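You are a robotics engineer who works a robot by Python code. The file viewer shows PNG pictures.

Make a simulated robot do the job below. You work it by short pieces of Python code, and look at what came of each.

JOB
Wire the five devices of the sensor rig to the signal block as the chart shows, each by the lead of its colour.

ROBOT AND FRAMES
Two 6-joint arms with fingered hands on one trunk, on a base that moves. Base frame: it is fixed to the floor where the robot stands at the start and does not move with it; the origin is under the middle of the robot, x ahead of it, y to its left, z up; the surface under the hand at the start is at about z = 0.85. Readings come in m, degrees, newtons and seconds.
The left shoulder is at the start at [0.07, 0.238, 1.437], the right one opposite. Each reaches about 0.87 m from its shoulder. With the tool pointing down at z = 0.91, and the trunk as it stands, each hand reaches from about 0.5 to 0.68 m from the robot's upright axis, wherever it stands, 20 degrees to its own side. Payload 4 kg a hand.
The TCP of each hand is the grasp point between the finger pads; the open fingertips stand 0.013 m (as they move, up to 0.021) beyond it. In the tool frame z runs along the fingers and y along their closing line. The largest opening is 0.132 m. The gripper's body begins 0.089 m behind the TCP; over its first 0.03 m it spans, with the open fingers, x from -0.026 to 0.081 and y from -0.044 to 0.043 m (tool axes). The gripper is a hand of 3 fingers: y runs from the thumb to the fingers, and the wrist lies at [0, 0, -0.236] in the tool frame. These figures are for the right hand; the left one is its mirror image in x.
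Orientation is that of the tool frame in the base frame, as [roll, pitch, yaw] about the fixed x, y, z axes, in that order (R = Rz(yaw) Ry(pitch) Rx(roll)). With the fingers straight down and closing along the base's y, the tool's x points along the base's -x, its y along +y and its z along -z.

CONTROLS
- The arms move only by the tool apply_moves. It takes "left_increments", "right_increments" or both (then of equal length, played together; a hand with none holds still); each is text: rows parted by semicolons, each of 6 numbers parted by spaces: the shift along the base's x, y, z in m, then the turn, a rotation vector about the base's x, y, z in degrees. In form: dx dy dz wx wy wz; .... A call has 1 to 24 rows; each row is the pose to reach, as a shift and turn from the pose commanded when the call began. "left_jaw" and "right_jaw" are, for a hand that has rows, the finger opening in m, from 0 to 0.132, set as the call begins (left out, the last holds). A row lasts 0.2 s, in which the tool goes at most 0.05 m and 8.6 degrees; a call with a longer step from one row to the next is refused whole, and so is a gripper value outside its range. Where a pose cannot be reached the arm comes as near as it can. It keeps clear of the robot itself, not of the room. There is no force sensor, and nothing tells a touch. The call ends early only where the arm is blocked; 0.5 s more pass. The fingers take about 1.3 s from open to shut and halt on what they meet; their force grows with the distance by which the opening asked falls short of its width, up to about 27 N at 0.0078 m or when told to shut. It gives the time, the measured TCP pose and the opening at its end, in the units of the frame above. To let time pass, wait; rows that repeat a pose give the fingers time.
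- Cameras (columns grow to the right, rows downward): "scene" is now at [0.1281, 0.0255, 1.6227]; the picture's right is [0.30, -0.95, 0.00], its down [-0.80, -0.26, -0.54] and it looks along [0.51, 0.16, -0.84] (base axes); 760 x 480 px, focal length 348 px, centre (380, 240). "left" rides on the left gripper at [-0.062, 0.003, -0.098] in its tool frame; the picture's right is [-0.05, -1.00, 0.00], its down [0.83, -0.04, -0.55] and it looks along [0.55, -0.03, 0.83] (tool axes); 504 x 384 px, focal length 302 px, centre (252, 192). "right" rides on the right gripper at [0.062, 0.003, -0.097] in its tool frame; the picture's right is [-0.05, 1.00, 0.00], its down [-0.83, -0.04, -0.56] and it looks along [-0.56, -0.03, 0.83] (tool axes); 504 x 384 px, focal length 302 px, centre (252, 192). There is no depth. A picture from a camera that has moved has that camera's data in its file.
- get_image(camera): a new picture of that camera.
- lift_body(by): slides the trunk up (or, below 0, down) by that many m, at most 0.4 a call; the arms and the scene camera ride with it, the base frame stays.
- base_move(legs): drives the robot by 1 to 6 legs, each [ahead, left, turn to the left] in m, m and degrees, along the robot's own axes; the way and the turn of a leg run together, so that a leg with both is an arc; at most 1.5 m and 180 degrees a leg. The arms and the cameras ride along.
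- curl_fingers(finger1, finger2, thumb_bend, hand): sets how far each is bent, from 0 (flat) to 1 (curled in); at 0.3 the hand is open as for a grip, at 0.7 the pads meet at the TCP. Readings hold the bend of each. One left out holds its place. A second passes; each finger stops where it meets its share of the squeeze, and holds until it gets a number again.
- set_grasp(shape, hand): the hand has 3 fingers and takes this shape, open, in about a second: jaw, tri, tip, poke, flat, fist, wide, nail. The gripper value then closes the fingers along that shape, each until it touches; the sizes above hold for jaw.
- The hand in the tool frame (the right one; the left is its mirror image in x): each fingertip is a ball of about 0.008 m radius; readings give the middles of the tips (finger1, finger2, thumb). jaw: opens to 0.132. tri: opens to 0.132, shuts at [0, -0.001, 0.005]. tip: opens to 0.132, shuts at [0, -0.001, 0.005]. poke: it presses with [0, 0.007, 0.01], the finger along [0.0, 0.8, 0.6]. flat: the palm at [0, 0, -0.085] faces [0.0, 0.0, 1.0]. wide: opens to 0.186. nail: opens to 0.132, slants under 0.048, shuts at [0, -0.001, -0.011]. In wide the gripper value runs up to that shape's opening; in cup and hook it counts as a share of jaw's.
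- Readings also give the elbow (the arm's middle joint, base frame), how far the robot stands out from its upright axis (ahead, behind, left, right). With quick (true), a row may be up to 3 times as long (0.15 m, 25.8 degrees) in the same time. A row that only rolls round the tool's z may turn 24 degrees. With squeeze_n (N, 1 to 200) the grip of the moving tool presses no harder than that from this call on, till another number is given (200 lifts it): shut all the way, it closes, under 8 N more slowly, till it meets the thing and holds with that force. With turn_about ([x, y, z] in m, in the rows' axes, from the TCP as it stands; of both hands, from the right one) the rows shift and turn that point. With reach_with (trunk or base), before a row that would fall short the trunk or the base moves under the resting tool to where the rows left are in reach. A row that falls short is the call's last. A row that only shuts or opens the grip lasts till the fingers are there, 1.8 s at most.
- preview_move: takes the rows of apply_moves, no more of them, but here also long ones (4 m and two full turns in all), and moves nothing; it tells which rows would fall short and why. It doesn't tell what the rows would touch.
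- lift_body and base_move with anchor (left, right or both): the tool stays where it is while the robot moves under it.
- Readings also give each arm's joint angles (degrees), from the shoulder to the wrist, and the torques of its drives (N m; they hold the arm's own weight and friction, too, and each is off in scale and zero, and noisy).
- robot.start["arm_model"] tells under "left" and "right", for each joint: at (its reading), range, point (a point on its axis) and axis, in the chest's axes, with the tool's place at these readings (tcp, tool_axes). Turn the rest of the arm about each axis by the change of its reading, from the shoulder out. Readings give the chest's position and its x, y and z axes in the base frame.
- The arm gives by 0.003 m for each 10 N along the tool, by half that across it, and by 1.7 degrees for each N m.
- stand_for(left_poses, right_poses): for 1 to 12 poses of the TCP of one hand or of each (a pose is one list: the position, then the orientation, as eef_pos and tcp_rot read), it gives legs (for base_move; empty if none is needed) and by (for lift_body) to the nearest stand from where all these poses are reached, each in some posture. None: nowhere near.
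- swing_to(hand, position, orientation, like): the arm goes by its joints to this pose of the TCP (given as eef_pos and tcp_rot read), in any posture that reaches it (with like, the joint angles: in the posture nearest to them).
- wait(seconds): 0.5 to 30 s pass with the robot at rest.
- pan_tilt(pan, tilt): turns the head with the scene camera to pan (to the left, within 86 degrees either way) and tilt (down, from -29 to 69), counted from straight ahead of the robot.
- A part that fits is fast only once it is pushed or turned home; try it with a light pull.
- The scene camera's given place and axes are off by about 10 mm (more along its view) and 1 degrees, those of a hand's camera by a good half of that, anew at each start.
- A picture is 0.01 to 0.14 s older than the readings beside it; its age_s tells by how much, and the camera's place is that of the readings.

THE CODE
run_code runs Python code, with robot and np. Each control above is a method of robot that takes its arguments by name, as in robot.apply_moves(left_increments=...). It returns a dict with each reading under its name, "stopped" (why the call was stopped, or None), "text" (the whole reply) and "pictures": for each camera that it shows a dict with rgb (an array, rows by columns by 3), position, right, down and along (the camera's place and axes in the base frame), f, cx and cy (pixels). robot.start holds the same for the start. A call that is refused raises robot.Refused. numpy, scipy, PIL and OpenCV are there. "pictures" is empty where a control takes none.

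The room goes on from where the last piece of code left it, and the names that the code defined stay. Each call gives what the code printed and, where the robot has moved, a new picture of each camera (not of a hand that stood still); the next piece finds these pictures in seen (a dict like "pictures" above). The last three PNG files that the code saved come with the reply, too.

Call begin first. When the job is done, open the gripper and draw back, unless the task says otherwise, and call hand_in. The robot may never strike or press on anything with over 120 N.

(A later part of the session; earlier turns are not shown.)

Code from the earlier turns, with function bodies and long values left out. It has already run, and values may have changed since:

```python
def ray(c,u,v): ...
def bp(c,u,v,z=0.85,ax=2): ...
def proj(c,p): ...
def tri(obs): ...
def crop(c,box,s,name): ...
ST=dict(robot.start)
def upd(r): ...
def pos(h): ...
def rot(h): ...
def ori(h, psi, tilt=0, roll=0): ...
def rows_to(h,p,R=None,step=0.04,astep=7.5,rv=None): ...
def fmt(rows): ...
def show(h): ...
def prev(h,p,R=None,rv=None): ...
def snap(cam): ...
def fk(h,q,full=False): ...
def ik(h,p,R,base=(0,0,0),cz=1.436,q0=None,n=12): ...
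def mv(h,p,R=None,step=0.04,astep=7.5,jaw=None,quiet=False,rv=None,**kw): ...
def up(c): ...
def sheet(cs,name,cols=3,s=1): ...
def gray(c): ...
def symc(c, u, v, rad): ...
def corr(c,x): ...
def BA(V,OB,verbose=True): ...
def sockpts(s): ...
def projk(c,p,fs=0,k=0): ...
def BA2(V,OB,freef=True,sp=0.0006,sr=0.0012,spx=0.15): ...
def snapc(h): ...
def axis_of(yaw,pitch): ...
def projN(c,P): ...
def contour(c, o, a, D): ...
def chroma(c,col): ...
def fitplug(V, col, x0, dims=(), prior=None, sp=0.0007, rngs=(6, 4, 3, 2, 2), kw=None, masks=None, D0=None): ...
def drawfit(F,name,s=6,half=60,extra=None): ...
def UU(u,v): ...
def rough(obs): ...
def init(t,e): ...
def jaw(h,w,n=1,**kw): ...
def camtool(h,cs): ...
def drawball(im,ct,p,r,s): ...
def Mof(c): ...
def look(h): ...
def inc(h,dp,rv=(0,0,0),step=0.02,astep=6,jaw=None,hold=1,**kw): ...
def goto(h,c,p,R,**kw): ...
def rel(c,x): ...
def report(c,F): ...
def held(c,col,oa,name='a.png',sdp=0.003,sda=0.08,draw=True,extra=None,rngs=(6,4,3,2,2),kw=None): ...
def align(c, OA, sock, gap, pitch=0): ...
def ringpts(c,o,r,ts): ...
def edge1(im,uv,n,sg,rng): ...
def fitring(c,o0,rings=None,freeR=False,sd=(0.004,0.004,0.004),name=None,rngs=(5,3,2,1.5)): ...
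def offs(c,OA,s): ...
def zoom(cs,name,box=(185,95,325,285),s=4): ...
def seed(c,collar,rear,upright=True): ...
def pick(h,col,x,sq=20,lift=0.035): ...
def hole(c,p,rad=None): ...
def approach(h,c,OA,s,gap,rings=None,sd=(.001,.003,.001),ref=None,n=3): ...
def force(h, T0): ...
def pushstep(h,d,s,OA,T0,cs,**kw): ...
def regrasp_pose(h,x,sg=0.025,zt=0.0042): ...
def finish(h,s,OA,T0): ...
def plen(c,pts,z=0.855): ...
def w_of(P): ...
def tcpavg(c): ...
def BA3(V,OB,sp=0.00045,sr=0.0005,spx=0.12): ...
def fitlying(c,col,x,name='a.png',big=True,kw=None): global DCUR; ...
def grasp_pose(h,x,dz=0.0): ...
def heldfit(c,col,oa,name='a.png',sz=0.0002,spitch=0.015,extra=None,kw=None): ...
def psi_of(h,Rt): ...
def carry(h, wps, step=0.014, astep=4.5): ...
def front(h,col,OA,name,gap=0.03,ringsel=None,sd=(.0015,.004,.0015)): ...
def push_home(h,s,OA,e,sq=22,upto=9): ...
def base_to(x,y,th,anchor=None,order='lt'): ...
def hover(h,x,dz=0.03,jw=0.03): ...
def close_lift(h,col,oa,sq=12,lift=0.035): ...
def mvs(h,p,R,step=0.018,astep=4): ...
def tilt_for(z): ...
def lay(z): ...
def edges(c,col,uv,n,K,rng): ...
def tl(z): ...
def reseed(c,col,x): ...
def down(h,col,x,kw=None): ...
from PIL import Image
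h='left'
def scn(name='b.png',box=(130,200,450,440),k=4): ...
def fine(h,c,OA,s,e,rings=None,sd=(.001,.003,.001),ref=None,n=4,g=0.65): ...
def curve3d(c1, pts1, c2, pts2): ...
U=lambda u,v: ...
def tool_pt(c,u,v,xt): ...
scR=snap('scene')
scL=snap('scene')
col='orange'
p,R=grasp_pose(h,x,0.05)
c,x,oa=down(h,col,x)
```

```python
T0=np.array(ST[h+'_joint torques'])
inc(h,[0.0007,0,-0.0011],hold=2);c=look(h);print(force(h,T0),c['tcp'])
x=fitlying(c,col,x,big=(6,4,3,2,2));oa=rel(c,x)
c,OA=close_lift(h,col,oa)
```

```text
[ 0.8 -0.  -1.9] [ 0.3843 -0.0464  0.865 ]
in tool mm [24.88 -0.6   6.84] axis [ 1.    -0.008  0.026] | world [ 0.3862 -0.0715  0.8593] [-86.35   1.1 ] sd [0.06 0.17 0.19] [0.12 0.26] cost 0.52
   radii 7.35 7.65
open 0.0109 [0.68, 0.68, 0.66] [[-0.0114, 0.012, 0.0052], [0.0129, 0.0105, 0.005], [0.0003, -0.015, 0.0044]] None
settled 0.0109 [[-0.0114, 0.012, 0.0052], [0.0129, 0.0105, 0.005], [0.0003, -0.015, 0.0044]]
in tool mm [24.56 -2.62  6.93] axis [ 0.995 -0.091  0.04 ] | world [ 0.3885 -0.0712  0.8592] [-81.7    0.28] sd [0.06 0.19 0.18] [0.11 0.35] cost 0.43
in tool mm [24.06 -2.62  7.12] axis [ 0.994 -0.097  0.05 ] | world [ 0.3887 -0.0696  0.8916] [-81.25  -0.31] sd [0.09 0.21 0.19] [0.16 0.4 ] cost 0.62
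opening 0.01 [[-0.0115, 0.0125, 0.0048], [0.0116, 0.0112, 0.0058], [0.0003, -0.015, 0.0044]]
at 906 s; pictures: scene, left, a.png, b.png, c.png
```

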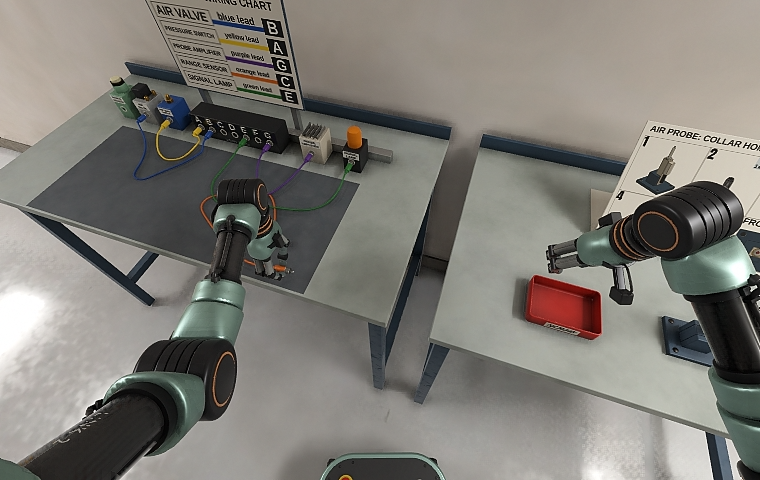

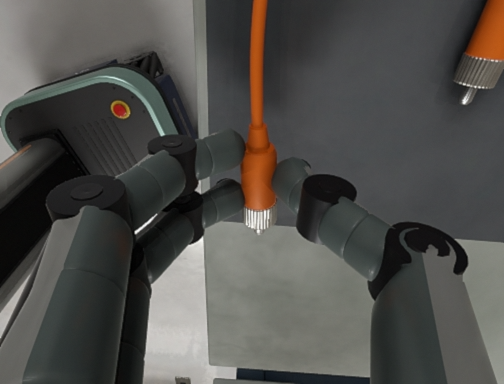

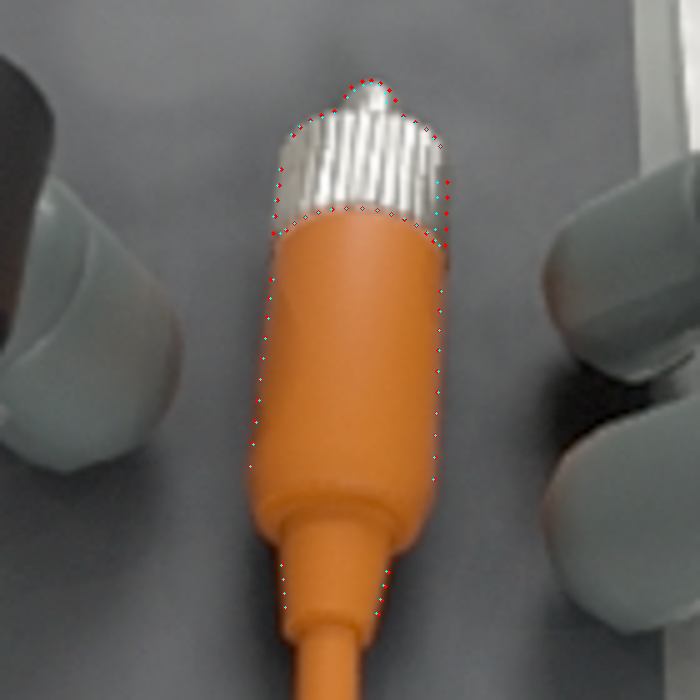

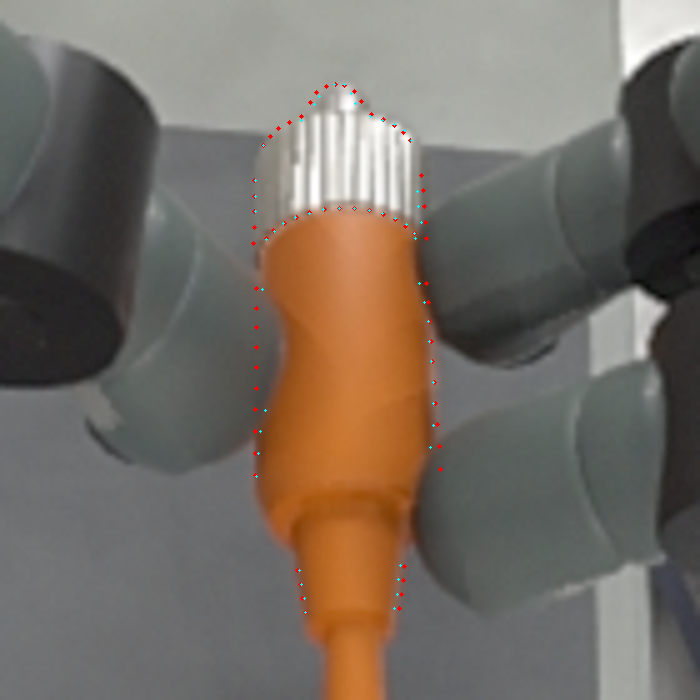

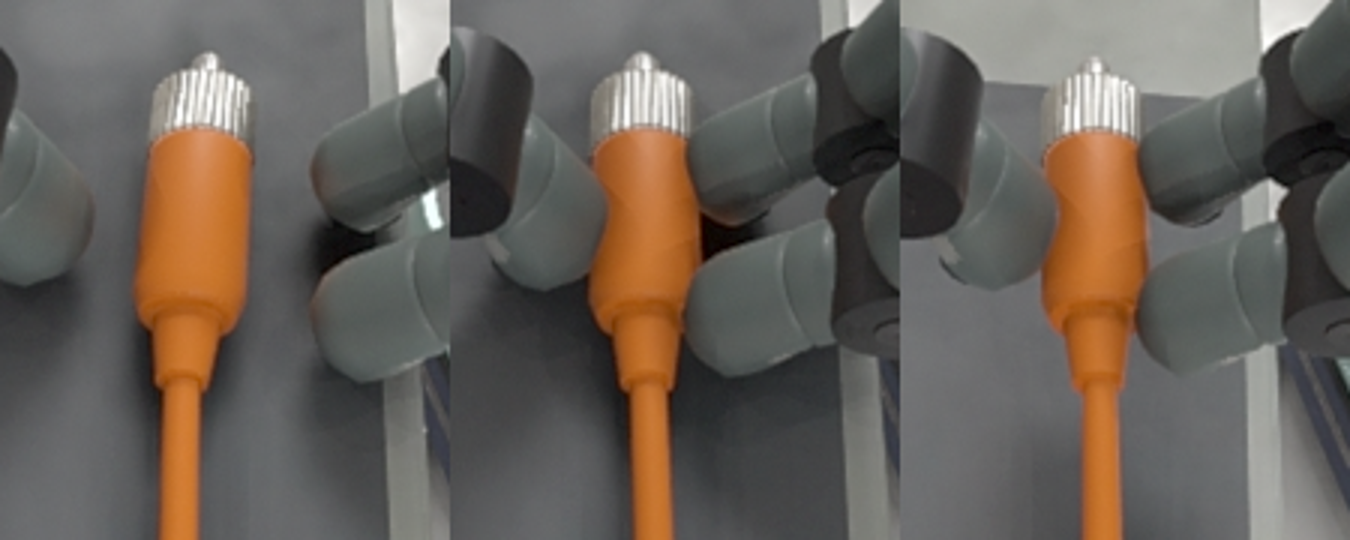

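```python
print(ST['trunk travel left (down, up)'],ST['chest position'])
carry(h,[(0.39,-0.025,0.96,0)],step=0.012)
r=upd(robot.lift_body(by=0.08,anchor='left'));print(r['stopped'],ST['chest position'])
carry(h,[(0.37,0.03,1.04,-15),(0.34,0.12,1.06,-25)],step=0.012)
sc=snap('scene');Image.fromarray(sc['rgb'][60:340,60:440]).resize((1140,840),Image.LANCZOS).save('a.png')
```

```text
[-0.858, 0.082] [-0.0461, -0.4759, 1.4121]
[ 0.39  -0.025  0.961] -87 0.01 [32.4, 3.4, 0.0, 70.3, 5.3, -104.4, 160.7]
None [-0.0462, -0.4757, 1.4915]
[0.371 0.029 1.041] -101 0.0095 [33.8, 10.1, 0.0, 67.1, 10.0, -103.4, 143.0]
[0.339 0.12  1.06 ] -127 0.0095 [38.6, 19.9, 0.0, 59.3, 15.7, -102.0, 111.3]
at 915 s; pictures: scene, right, left, a.png
```

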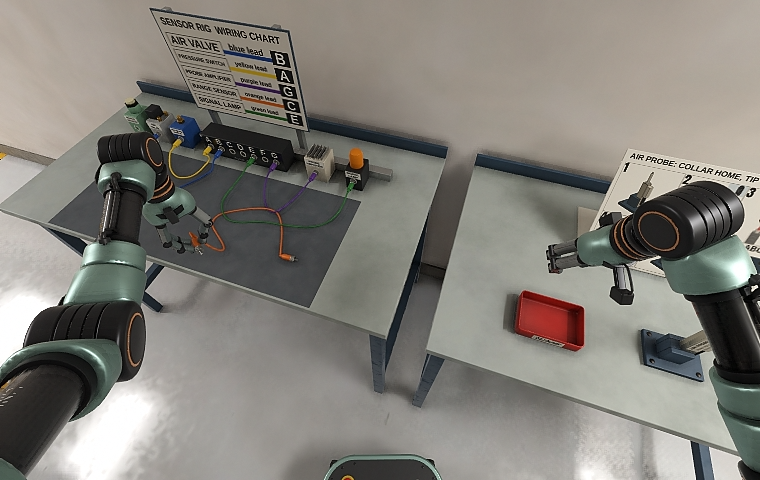

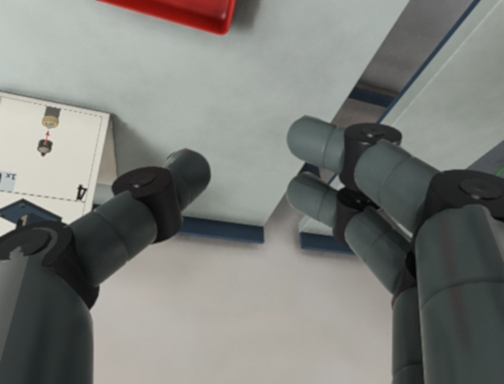

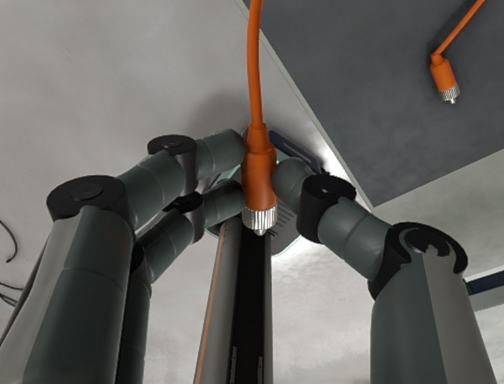

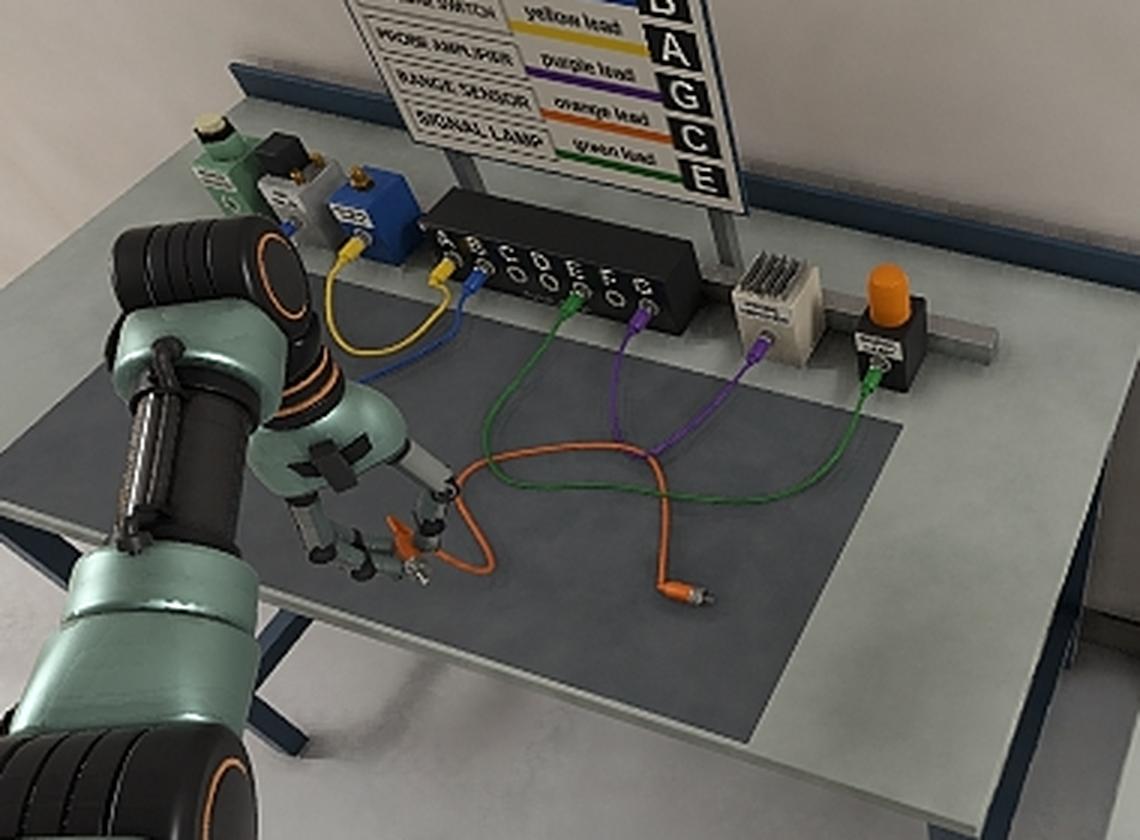

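```python
base_to(-0.11,-0.37,3,anchor='left');base_to(-0.14,-0.11,3,anchor='left');show(h)
carry(h,[(0.31,0.22,1.06,-35),(0.32,0.34,1.05,-40),(0.36,0.46,1.02,-28)],step=0.012)
sc=snap('scene');Image.fromarray(sc['rgb'][100:380,0:420]).resize((1260,840),Image.LANCZOS).save('a.png')
```

```text
base [-0.1039, -0.3685, 3.2] None []
base [-0.1282, -0.2041, 3.3] None ['cut short: leg 1']
left t 925.1 pos [0.3365 0.1216 1.059 ] rot [179.1, -2.6, -126.7] open 0.0094 q [17.0, 11.5, 0.0, 96.0, 13.5, -115.2, 141.9]
[0.311 0.22  1.061] -162 0.0094 [13.6, 28.9, 0.0, 95.0, 29.4, -110.5, 107.3]
[0.319 0.34  1.049] 158 0.0094 [18.3, 39.6, 0.0, 76.8, 35.4, -99.5, 56.2]
!! None ['left hand out of reach, approached as far as the arm can: row 11 (row 11: the arm is stretched; short by 0.006 m and 1.0 degrees)']
[0.36  0.455 1.021] 132 0.0102 [54.5, 36.6, 0.0, 13.5, 18.3, -73.8, 2.1]
at 933 s; pictures: scene, right, left, a.png
```

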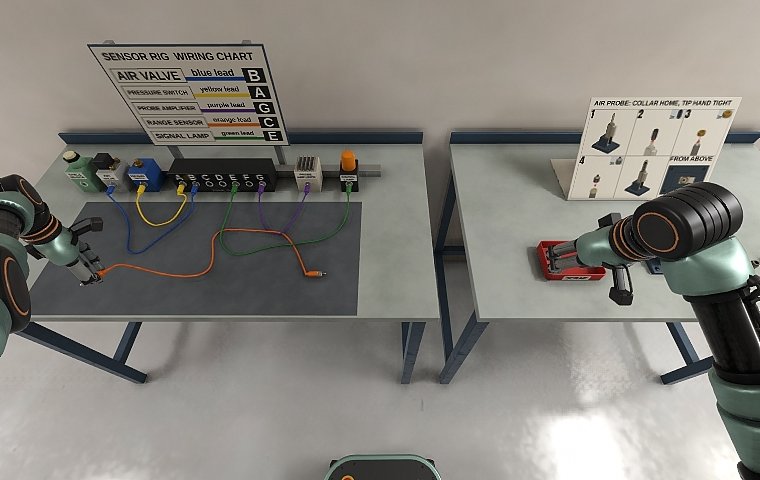

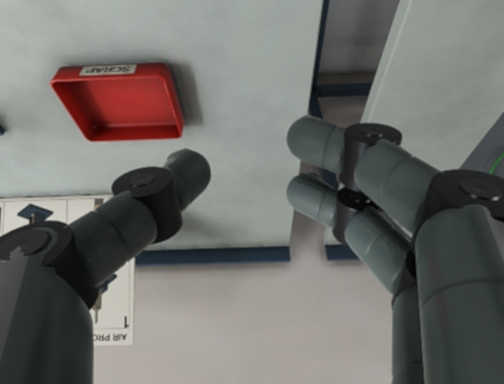

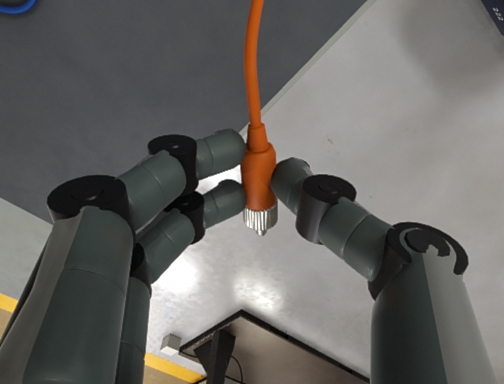

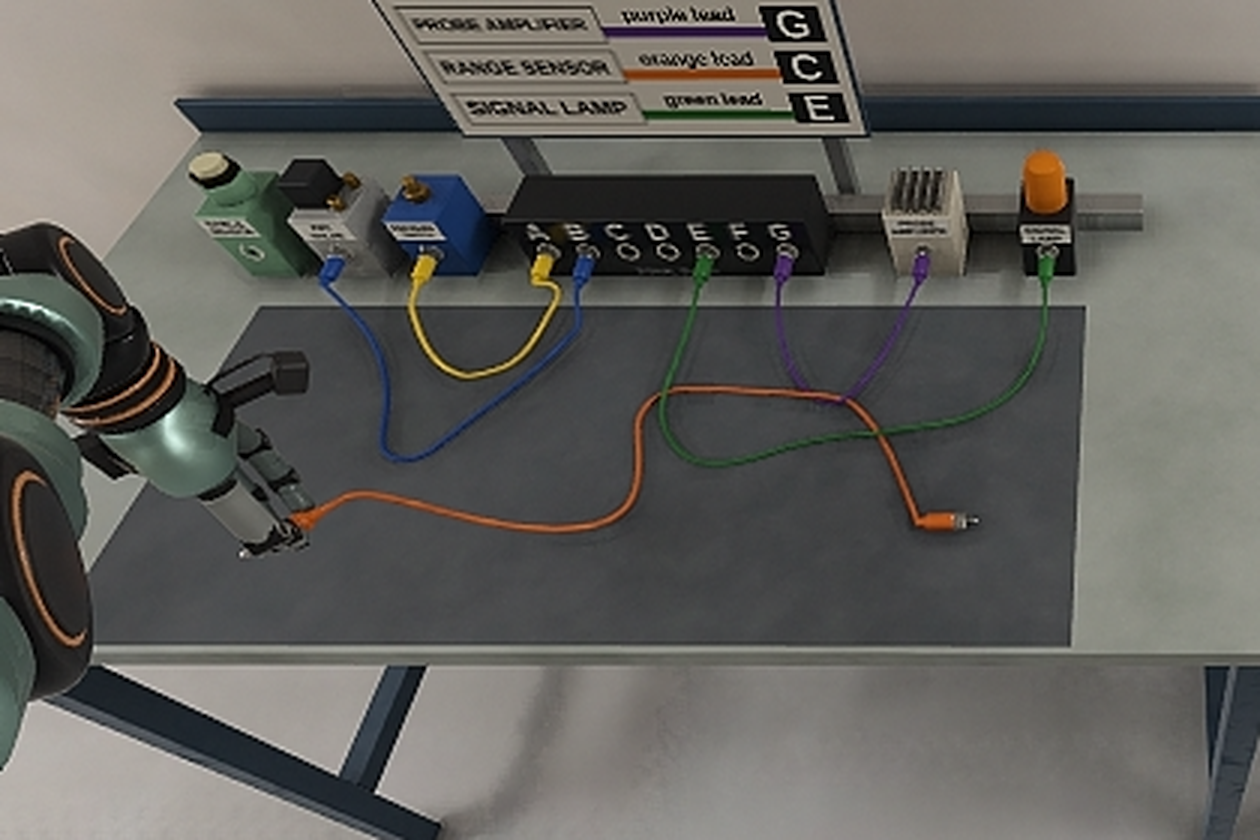

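```python
base_to(-0.11,0.0,3,anchor='left')
carry(h,[(0.41,0.50,0.97,-15)],step=0.012)
base_to(-0.07,0.24,3,anchor='left')
carry(h,[(0.44,0.56,0.935,-10)],step=0.012)
r=upd(robot.lift_body(by=-0.07,anchor='left'));print(r['stopped'],ST['chest position'])
T0=np.array(ST[h+'_joint torques'])
sc=scn('a.png',(200,140,560,340),4)
def pull(n,dy=0.03,dx=0,lim=2.5):
    for k in range(n):
        Ta=np.array(ST[h+'_joint torques']);inc(h,[dx,dy,0],step=0.006,hold=0);F=force(h,T0);print(np.round(pos(h),3),F,ST[h+'_opening'])
        if np.linalg.norm(F[:2])>lim or ST[h+'_opening']<0.008: print('stop');return False
    return True
pull(4,0.03,0.005);sc=scn('b.png',(200,140,560,340),4)
```

```text
base [-0.1126, 0.0015, 3.2] None []
[0.409 0.5   0.97 ] 117 0.0103 [31.3, 23.8, 0.0, 52.1, 17.9, -85.4, 9.4]
base [-0.0739, 0.2438, 3.5] None []
[0.44  0.56  0.935] 107 0.0103 [20.2, 5.0, 0.0, 69.7, 2.1, -89.2, 11.8]
None [-0.0676, 0.2408, 1.426]
[0.446 0.589 0.936] [-0.7  1.   1.4] 0.0103
[0.45  0.62  0.935] [-0.2  1.5  1.1] 0.0103
[0.455 0.65  0.937] [-0.3  1.8  1.7] 0.0103
[0.461 0.68  0.934] [-0.5  2.6  2.6] 0.0103
stop
at 955 s; pictures: scene, right, left, a.png, b.png
```

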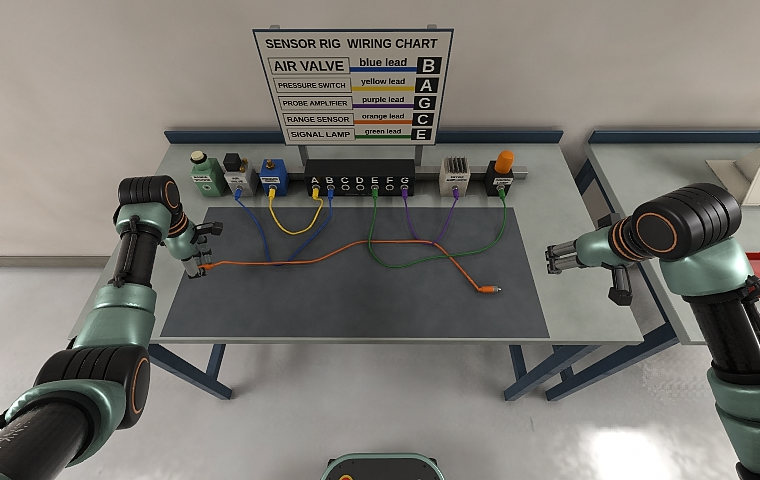

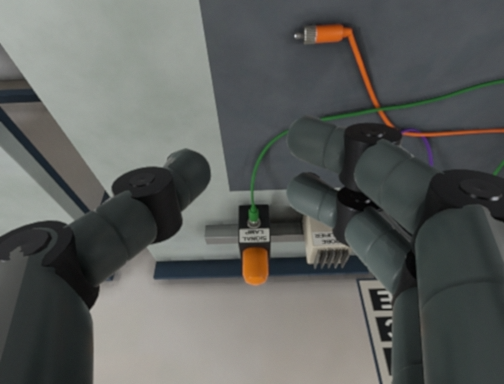

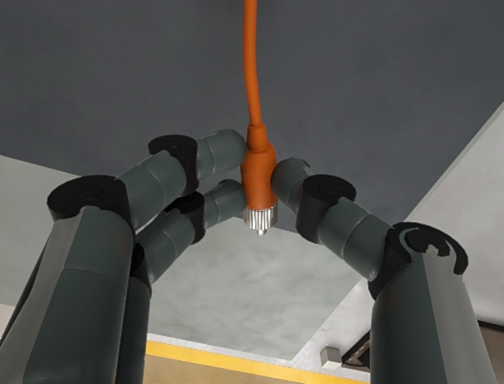

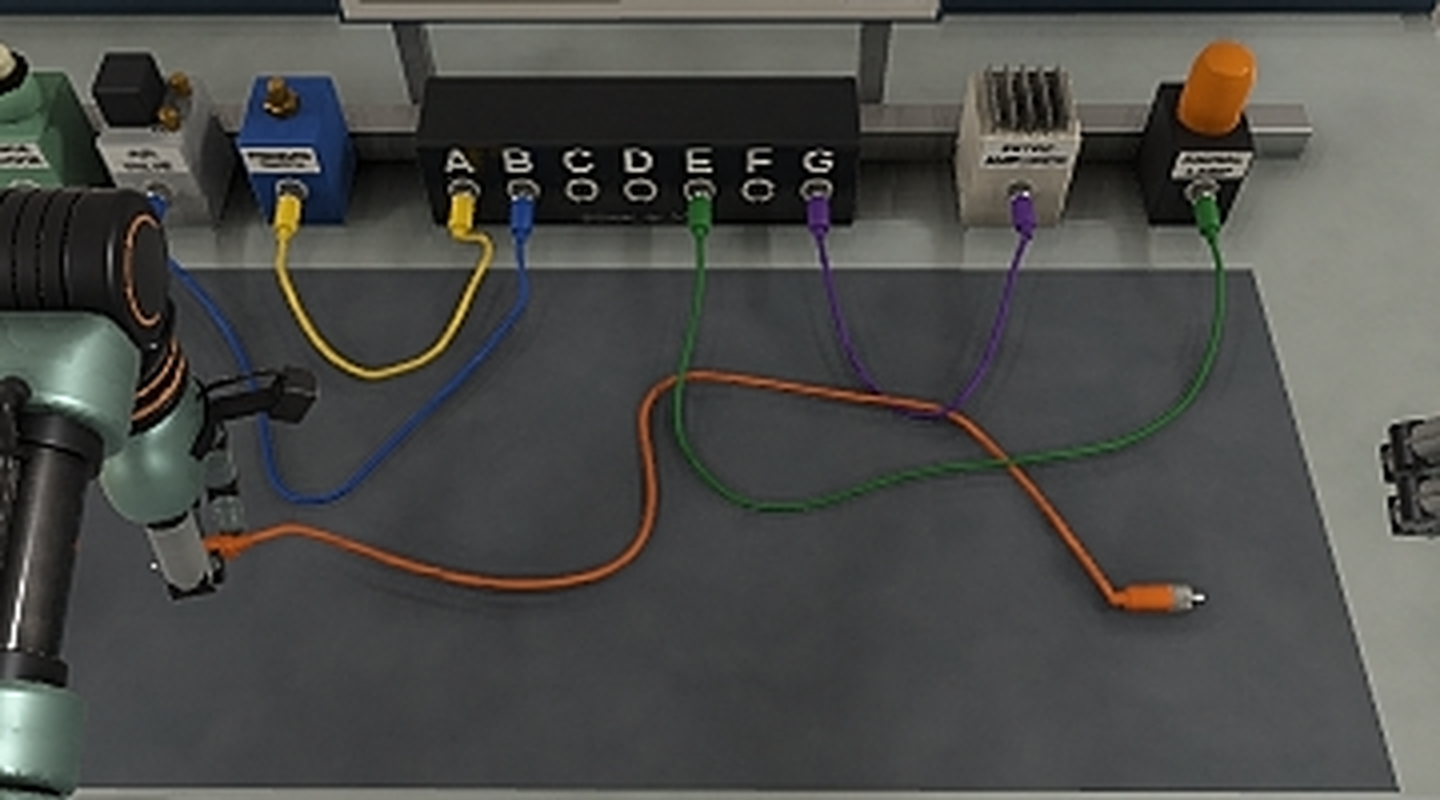

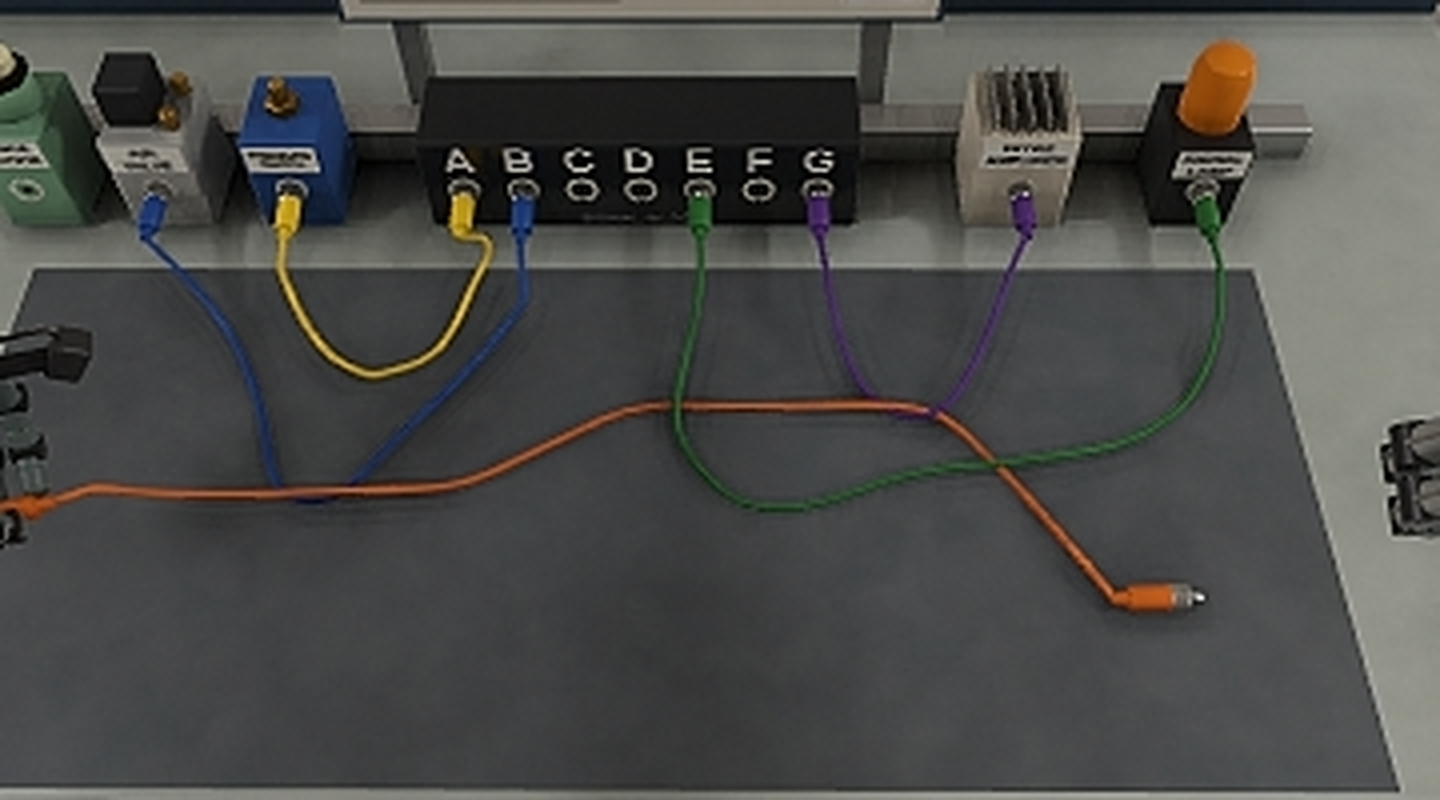

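```python
base_to(-0.06,0.43,3,anchor='left')
upd(robot.pan_tilt(pan=-20,tilt=52))
def topview(sc,x0=0.40,x1=0.80,y0=-0.10,y1=0.50,k=1400,z=0.857):
    xs=np.linspace(x1,x0,int((x1-x0)*k));ys=np.linspace(y1,y0,int((y1-y0)*k))
    X,Y=np.meshgrid(xs,ys,indexing='ij');P=np.stack([X,Y,np.full_like(X,z)],-1)-np.array(sc['position'])
    d=P@np.array(sc['along']);u=sc['cx']+sc['f']*(P@np.array(sc['right']))/d;v=sc['cy']+sc['f']*(P@np.array(sc['down']))/d
    import cv2
    return cv2.remap(sc['rgb'],u.astype('f4'),v.astype('f4'),cv2.INTER_CUBIC)
def pull(n,dy=0.025,dx=0,lim=1.8,name='a.png',box=(0.42,0.80,-0.08,0.45),dz=0):
    ims=[];ok=True;Fs=np.zeros(3)
    for k in range(n):
        Ta=np.array(ST[h+'_joint torques']);inc(h,[dx,dy,dz],step=0.006,hold=0);F=force(h,Ta);Fs+=F;print(np.round(pos(h),3),F,np.round(Fs,1),ST[h+'_opening'])
        ims.append(topview(snap('scene'),*box,k=1100))
        if np.linalg.norm(F[:2])>lim or ST[h+'_opening']<0.008: print('stop');ok=False;break
    while len(ims)%3: ims.append(ims[0]*0)
    Image.fromarray(np.vstack([np.hstack(ims[i:i+3]) for i in range(0,len(ims),3)])).save(name);return ok
inc(h,[0,0.004,0],[0,0,-8],hold=0)
pull(6,0.025,0.002)
```

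```text
base [-0.0571, 0.4239, 3.2] None []
[0.463 0.712 0.937] [-0.5  0.3  1.3] [-0.5  0.3  1.3] 0.0102
[0.467 0.736 0.936] [ 0.3  0.5 -0.8] [-0.2  0.8  0.5] 0.0102
[0.466 0.762 0.936] [0.1 0.5 0.2] [-0.1  1.3  0.7] 0.0102
[0.469 0.787 0.936] [-0.2  0.8  0.3] [-0.3  2.1  1. ] 0.0102
[0.472 0.812 0.936] [ 0.1  0.3 -0.1] [-0.2  2.4  0.9] 0.0102
[0.473 0.836 0.936] [0.2 0.7 0.1] [-0.   3.1  1. ] 0.0102
at 971 s; pictures: scene, right, left, a.png
```

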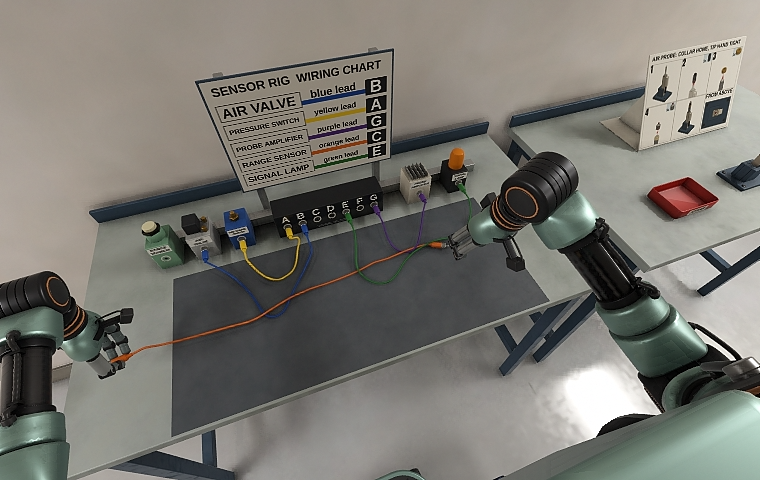

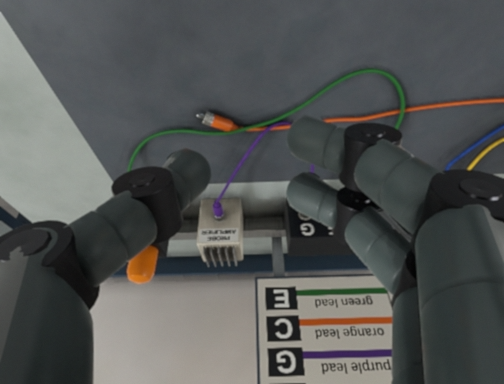

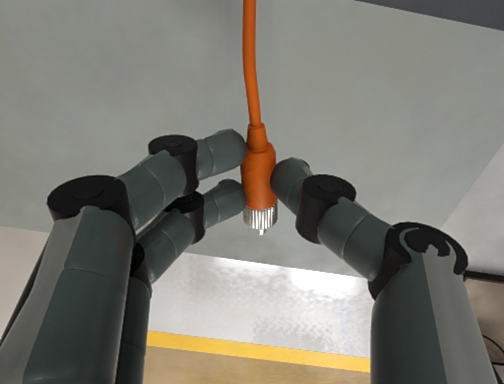

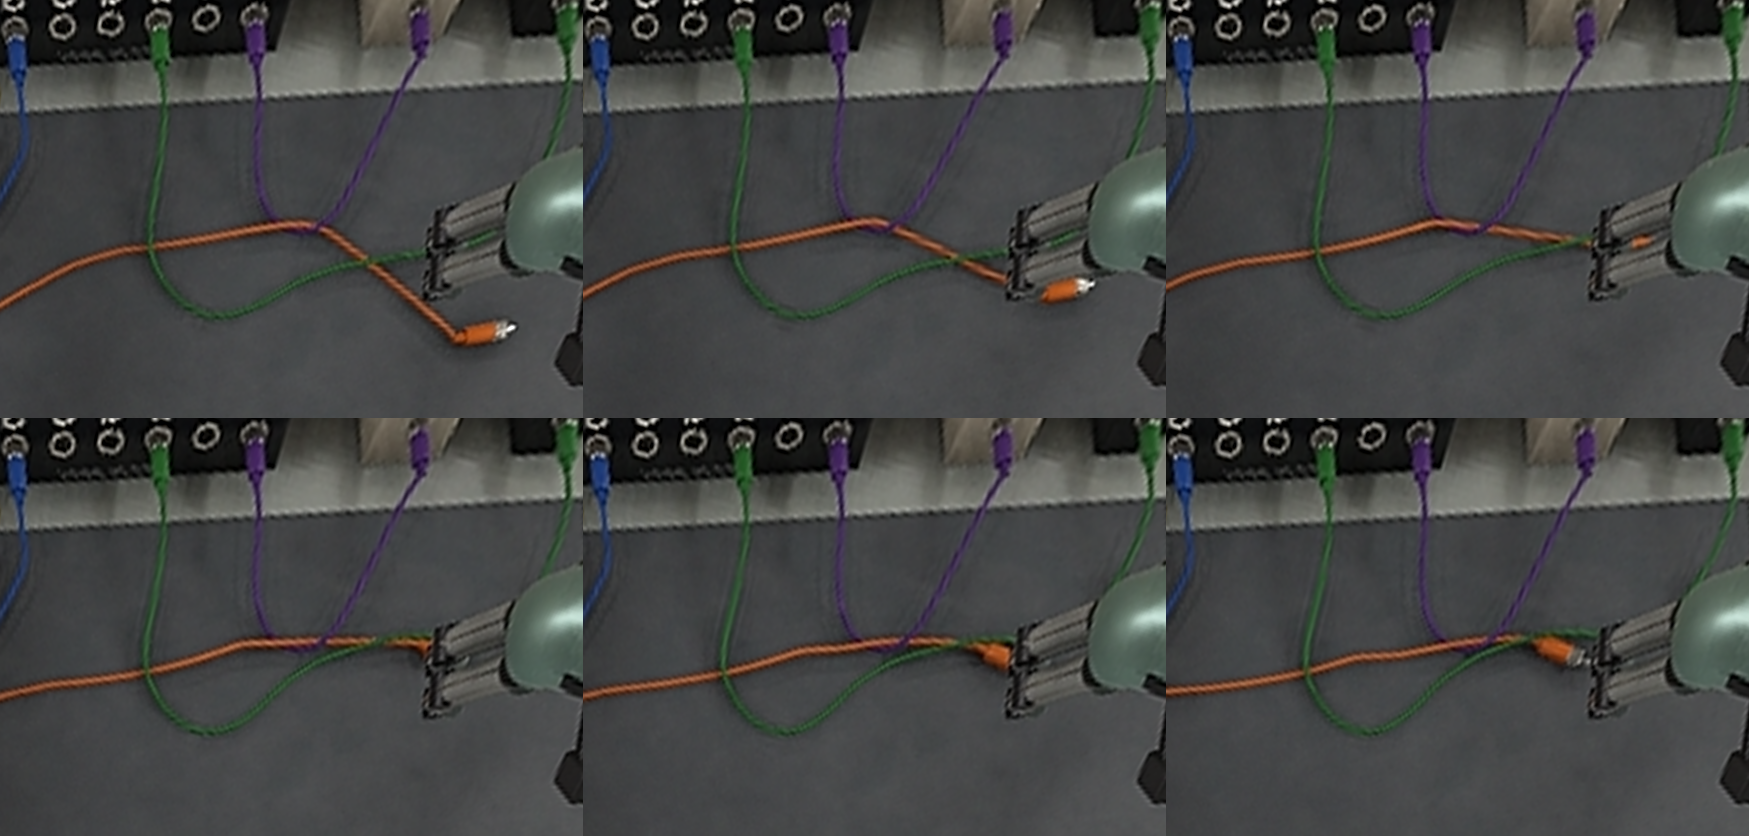

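```python
jaw('right',0.12,n=3)
base_to(-0.05,0.57,3,anchor='left');show('right')
def pull(n,dy=0.015,dx=0,lim=1.8,name='a.png',box=(0.46,0.80,0.0,0.42),dz=0,cam='right'):
    ims=[];ok=True;Fs=np.zeros(3)
    for k in range(n):
        Ta=np.array(ST[h+'_joint torques']);inc(h,[dx,dy,dz],step=0.005,hold=0);F=force(h,Ta);Fs+=F;print(np.round(pos(h),3),F,np.round(Fs,1),ST[h+'_opening'])
        ims.append(topview(look(cam) if cam!='scene' else snap(cam),*box,k=1400))
        if np.linalg.norm(F[:2])>lim or ST[h+'_opening']<0.008: print('stop');ok=False;break
    while len(ims)%3: ims.append(ims[0]*0)
    Image.fromarray(np.vstack([np.hstack(ims[i:i+3]) for i in range(0,len(ims),3)])).save(name);return ok
pull(6)
```

```text
open 0.1212 [0.34, 0.34, 0.34] [[0.0117, 0.0682, 0.0059], [-0.0122, 0.0677, 0.0062], [-0.0001, -0.069, 0.0039]] None
base [-0.0518, 0.5782, 3.6] None []
right t 976.9 pos [0.4313 0.2692 1.0882] rot [180.0, 20.0, -176.5] open 0.1212 q [2.5, 37.5, 0.0, 126.2, 36.3, -101.8, -68.5]
[0.474 0.851 0.936] [ 0.4  0.6 -1.8] [ 0.4  0.6 -1.8] 0.0102
[0.475 0.867 0.937] [-0.1  0.1  0.6] [ 0.3  0.7 -1.2] 0.0102
[0.474 0.881 0.936] [ 0.   0.5 -0.7] [ 0.3  1.2 -1.9] 0.0103
[0.474 0.896 0.938] [0.  0.6 0.5] [ 0.3  1.8 -1.4] 0.0103
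[0.474 0.911 0.936] [0.1 0.4 0.1] [ 0.4  2.2 -1.3] 0.0103
[0.474 0.927 0.938] [-0.  -0.1  0.1] [ 0.4  2.1 -1.2] 0.0103
at 984 s; pictures: scene, right, left, a.png
```

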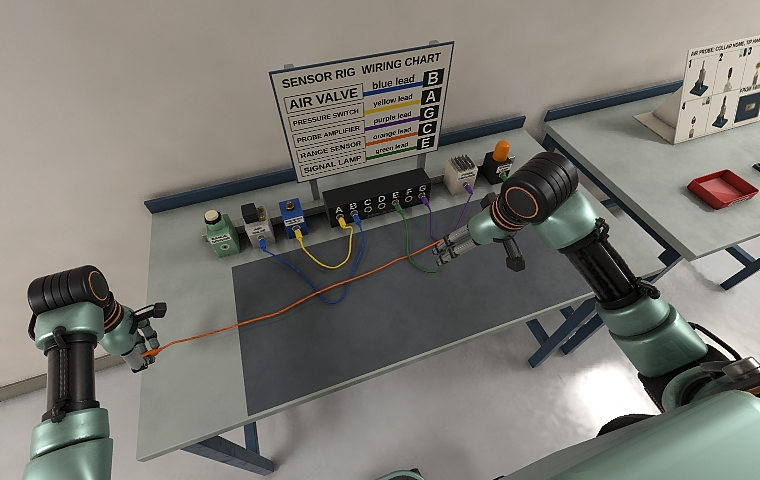

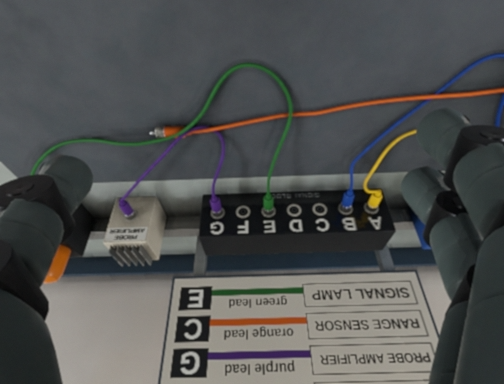

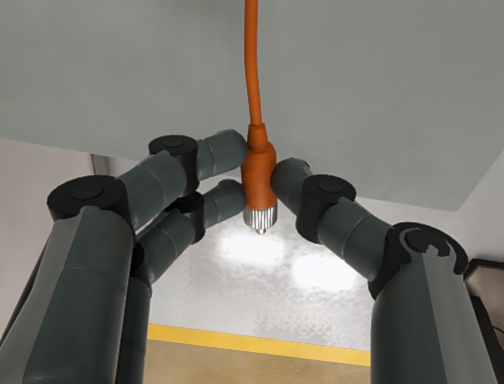

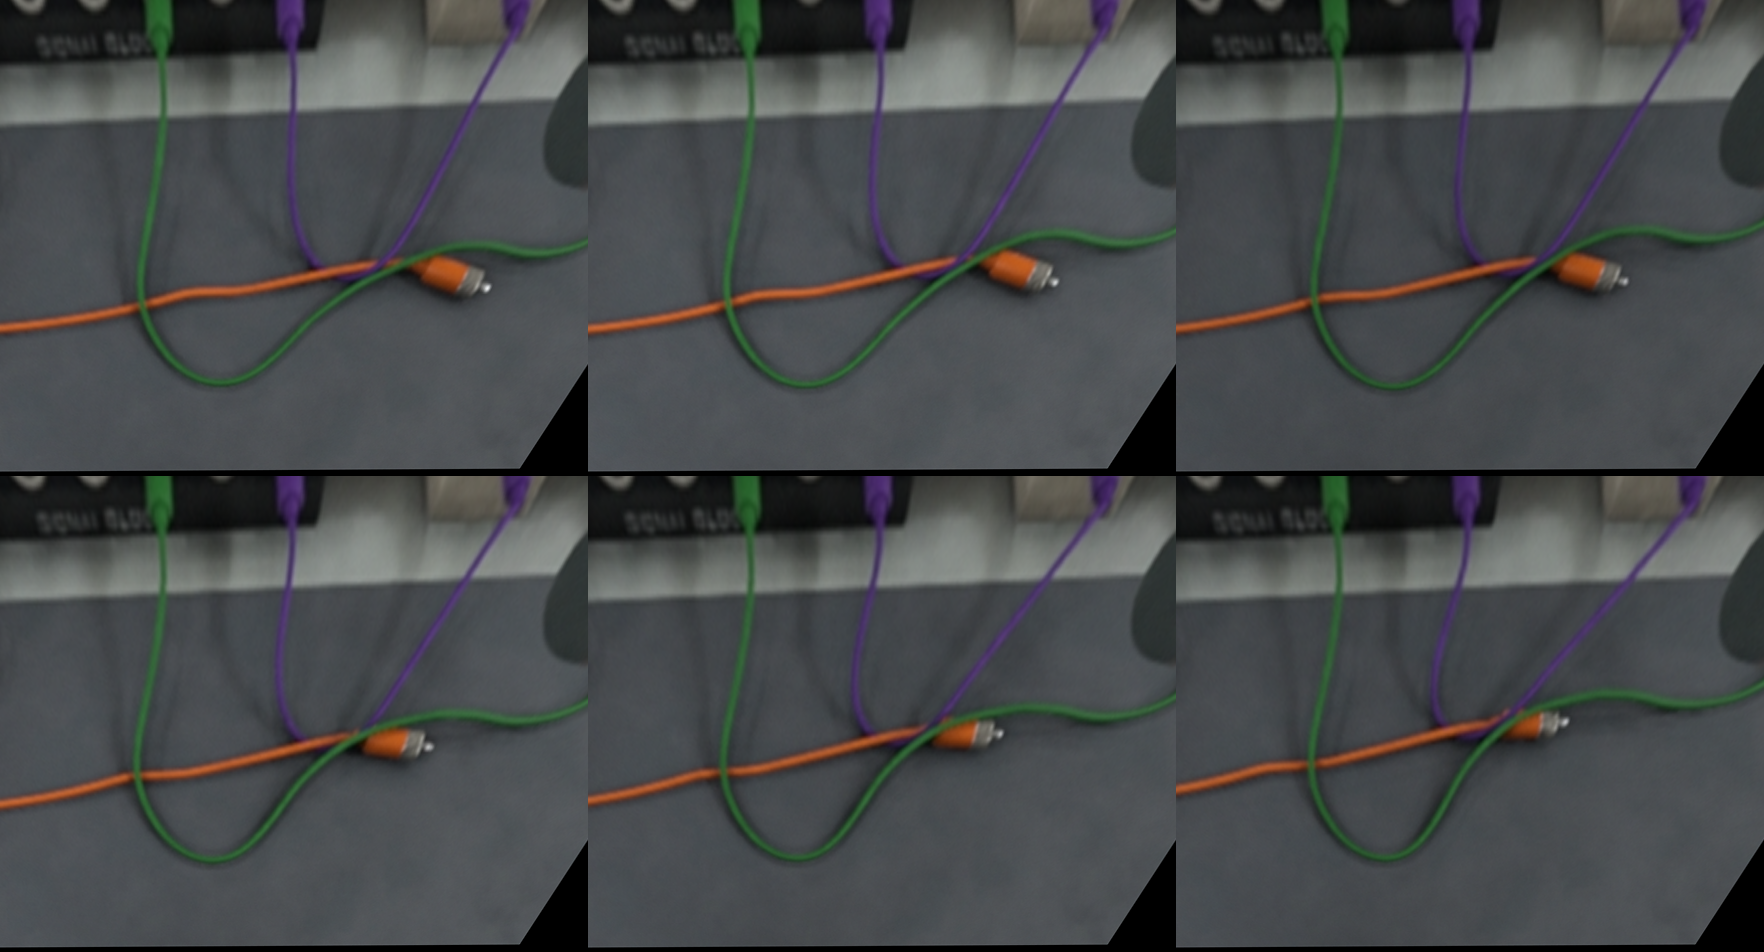

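```python
pull(6,0.010,lim=1.4,box=(0.50,0.82,0.04,0.40))
```

```text
[0.473 0.936 0.936] [-0.4  0.6  0.5] [-0.4  0.6  0.5] 0.0103
[0.473 0.946 0.936] [ 0.   0.1 -0.5] [-0.4  0.7  0. ] 0.0103
[0.473 0.956 0.937] [ 0.4 -0.2 -0.3] [ 0.   0.5 -0.3] 0.0103
[0.473 0.968 0.937] [-0.1  0.3  0.2] [-0.1  0.8 -0.1] 0.0103
[0.474 0.977 0.936] [ 0.   0.5 -0.1] [-0.1  1.3 -0.2] 0.0102
[0.474 0.987 0.935] [-0.5  0.   0.8] [-0.6  1.3  0.6] 0.0102
at 990 s; pictures: scene, left, a.png
```

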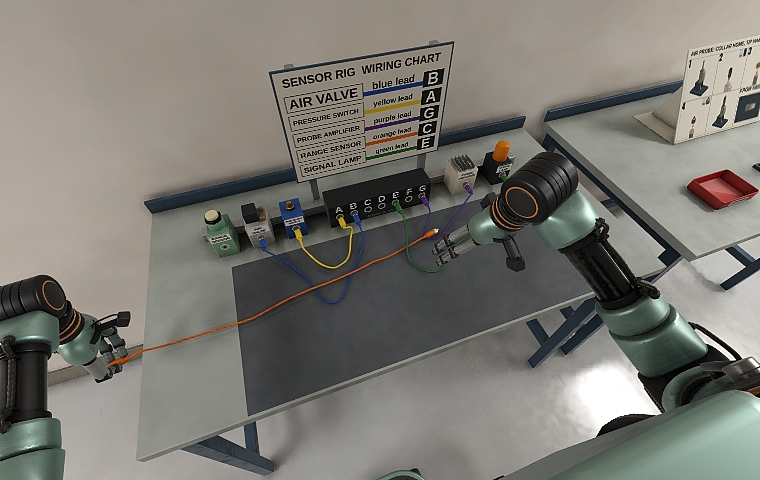

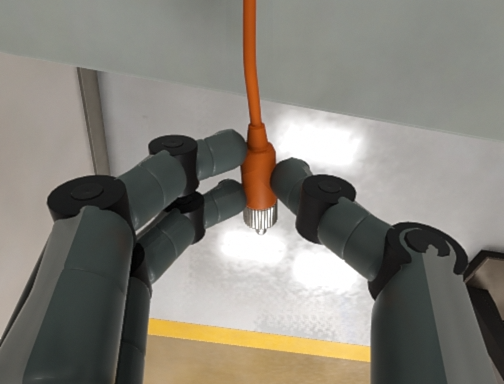

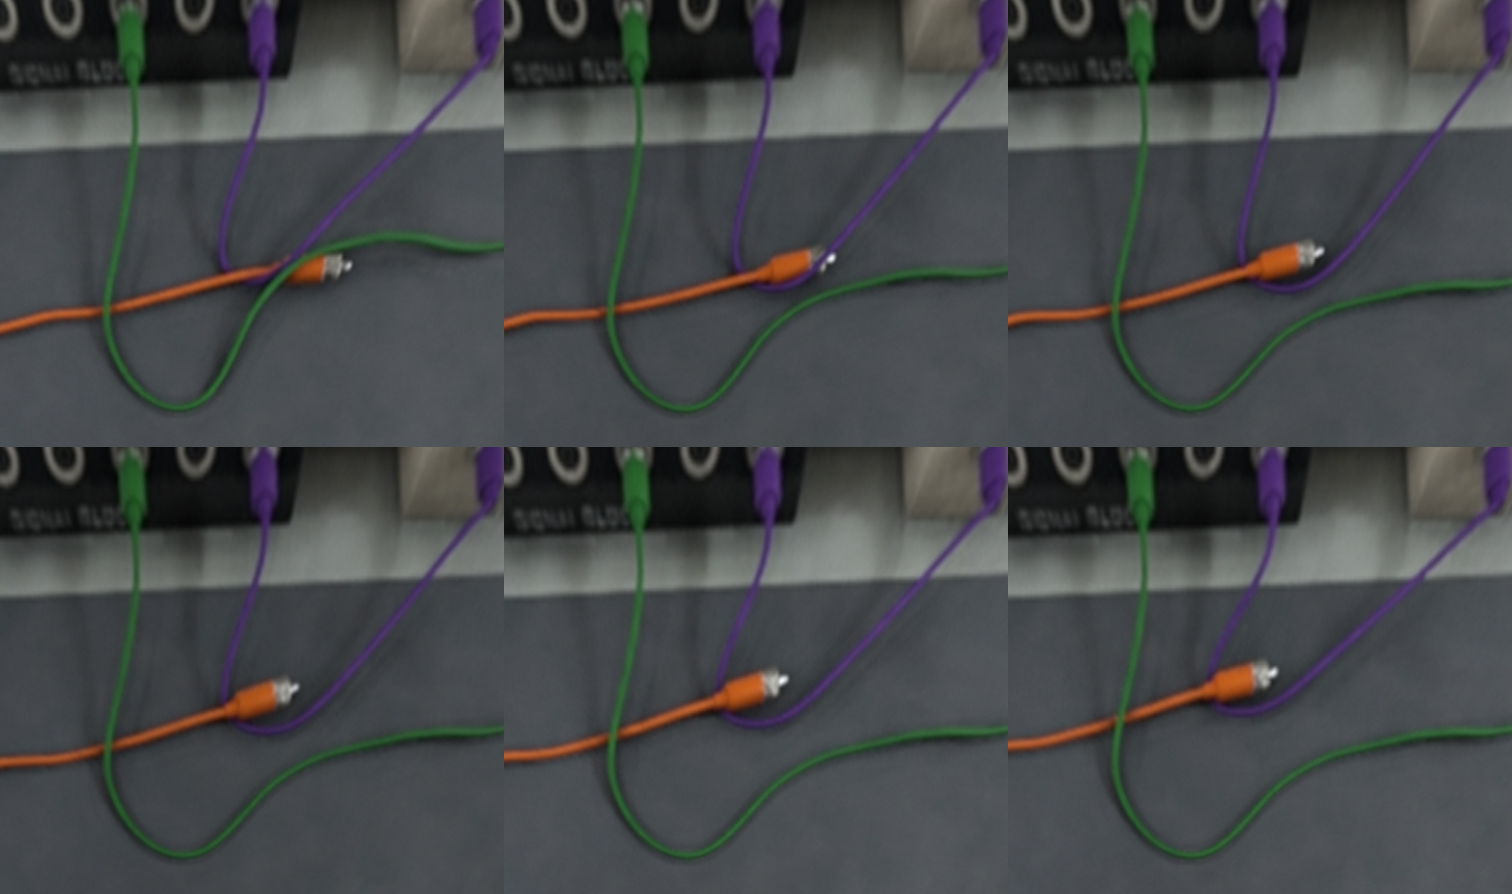

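```python
base_to(-0.07,0.70,3,anchor='left')
pull(9,0.014,-0.006,lim=1.5,box=(0.48,0.80,0.10,0.50))
```

```text
base [-0.0672, 0.699, 3.7] None []
[0.467 1.002 0.936] [ 0.1  0.6 -1.6] [ 0.1  0.6 -1.6] 0.0102
[0.462 1.016 0.936] [ 0.4 -0.2 -0.7] [ 0.5  0.4 -2.3] 0.0102
[0.455 1.031 0.937] [-0.1  0.4 -0.2] [ 0.4  0.8 -2.5] 0.0102
[0.449 1.045 0.937] [-0.3  0.2  0.2] [ 0.1  1.  -2.3] 0.0102
[0.445 1.059 0.937] [-0.4  0.3  1.9] [-0.3  1.3 -0.4] 0.0102
[0.437 1.072 0.935] [ 0.2  0.9 -1.5] [-0.1  2.2 -1.9] 0.0102
[0.432 1.088 0.936] [ 0.2  0.1 -0.4] [ 0.1  2.3 -2.3] 0.0102
[0.426 1.1   0.936] [ 0.   0.2 -1.4] [ 0.1  2.5 -3.7] 0.0102
[0.419 1.116 0.936] [-0.2  0.   0.7] [-0.1  2.5 -3. ] 0.0102
at 1006 s; pictures: scene, right, left, a.png
```

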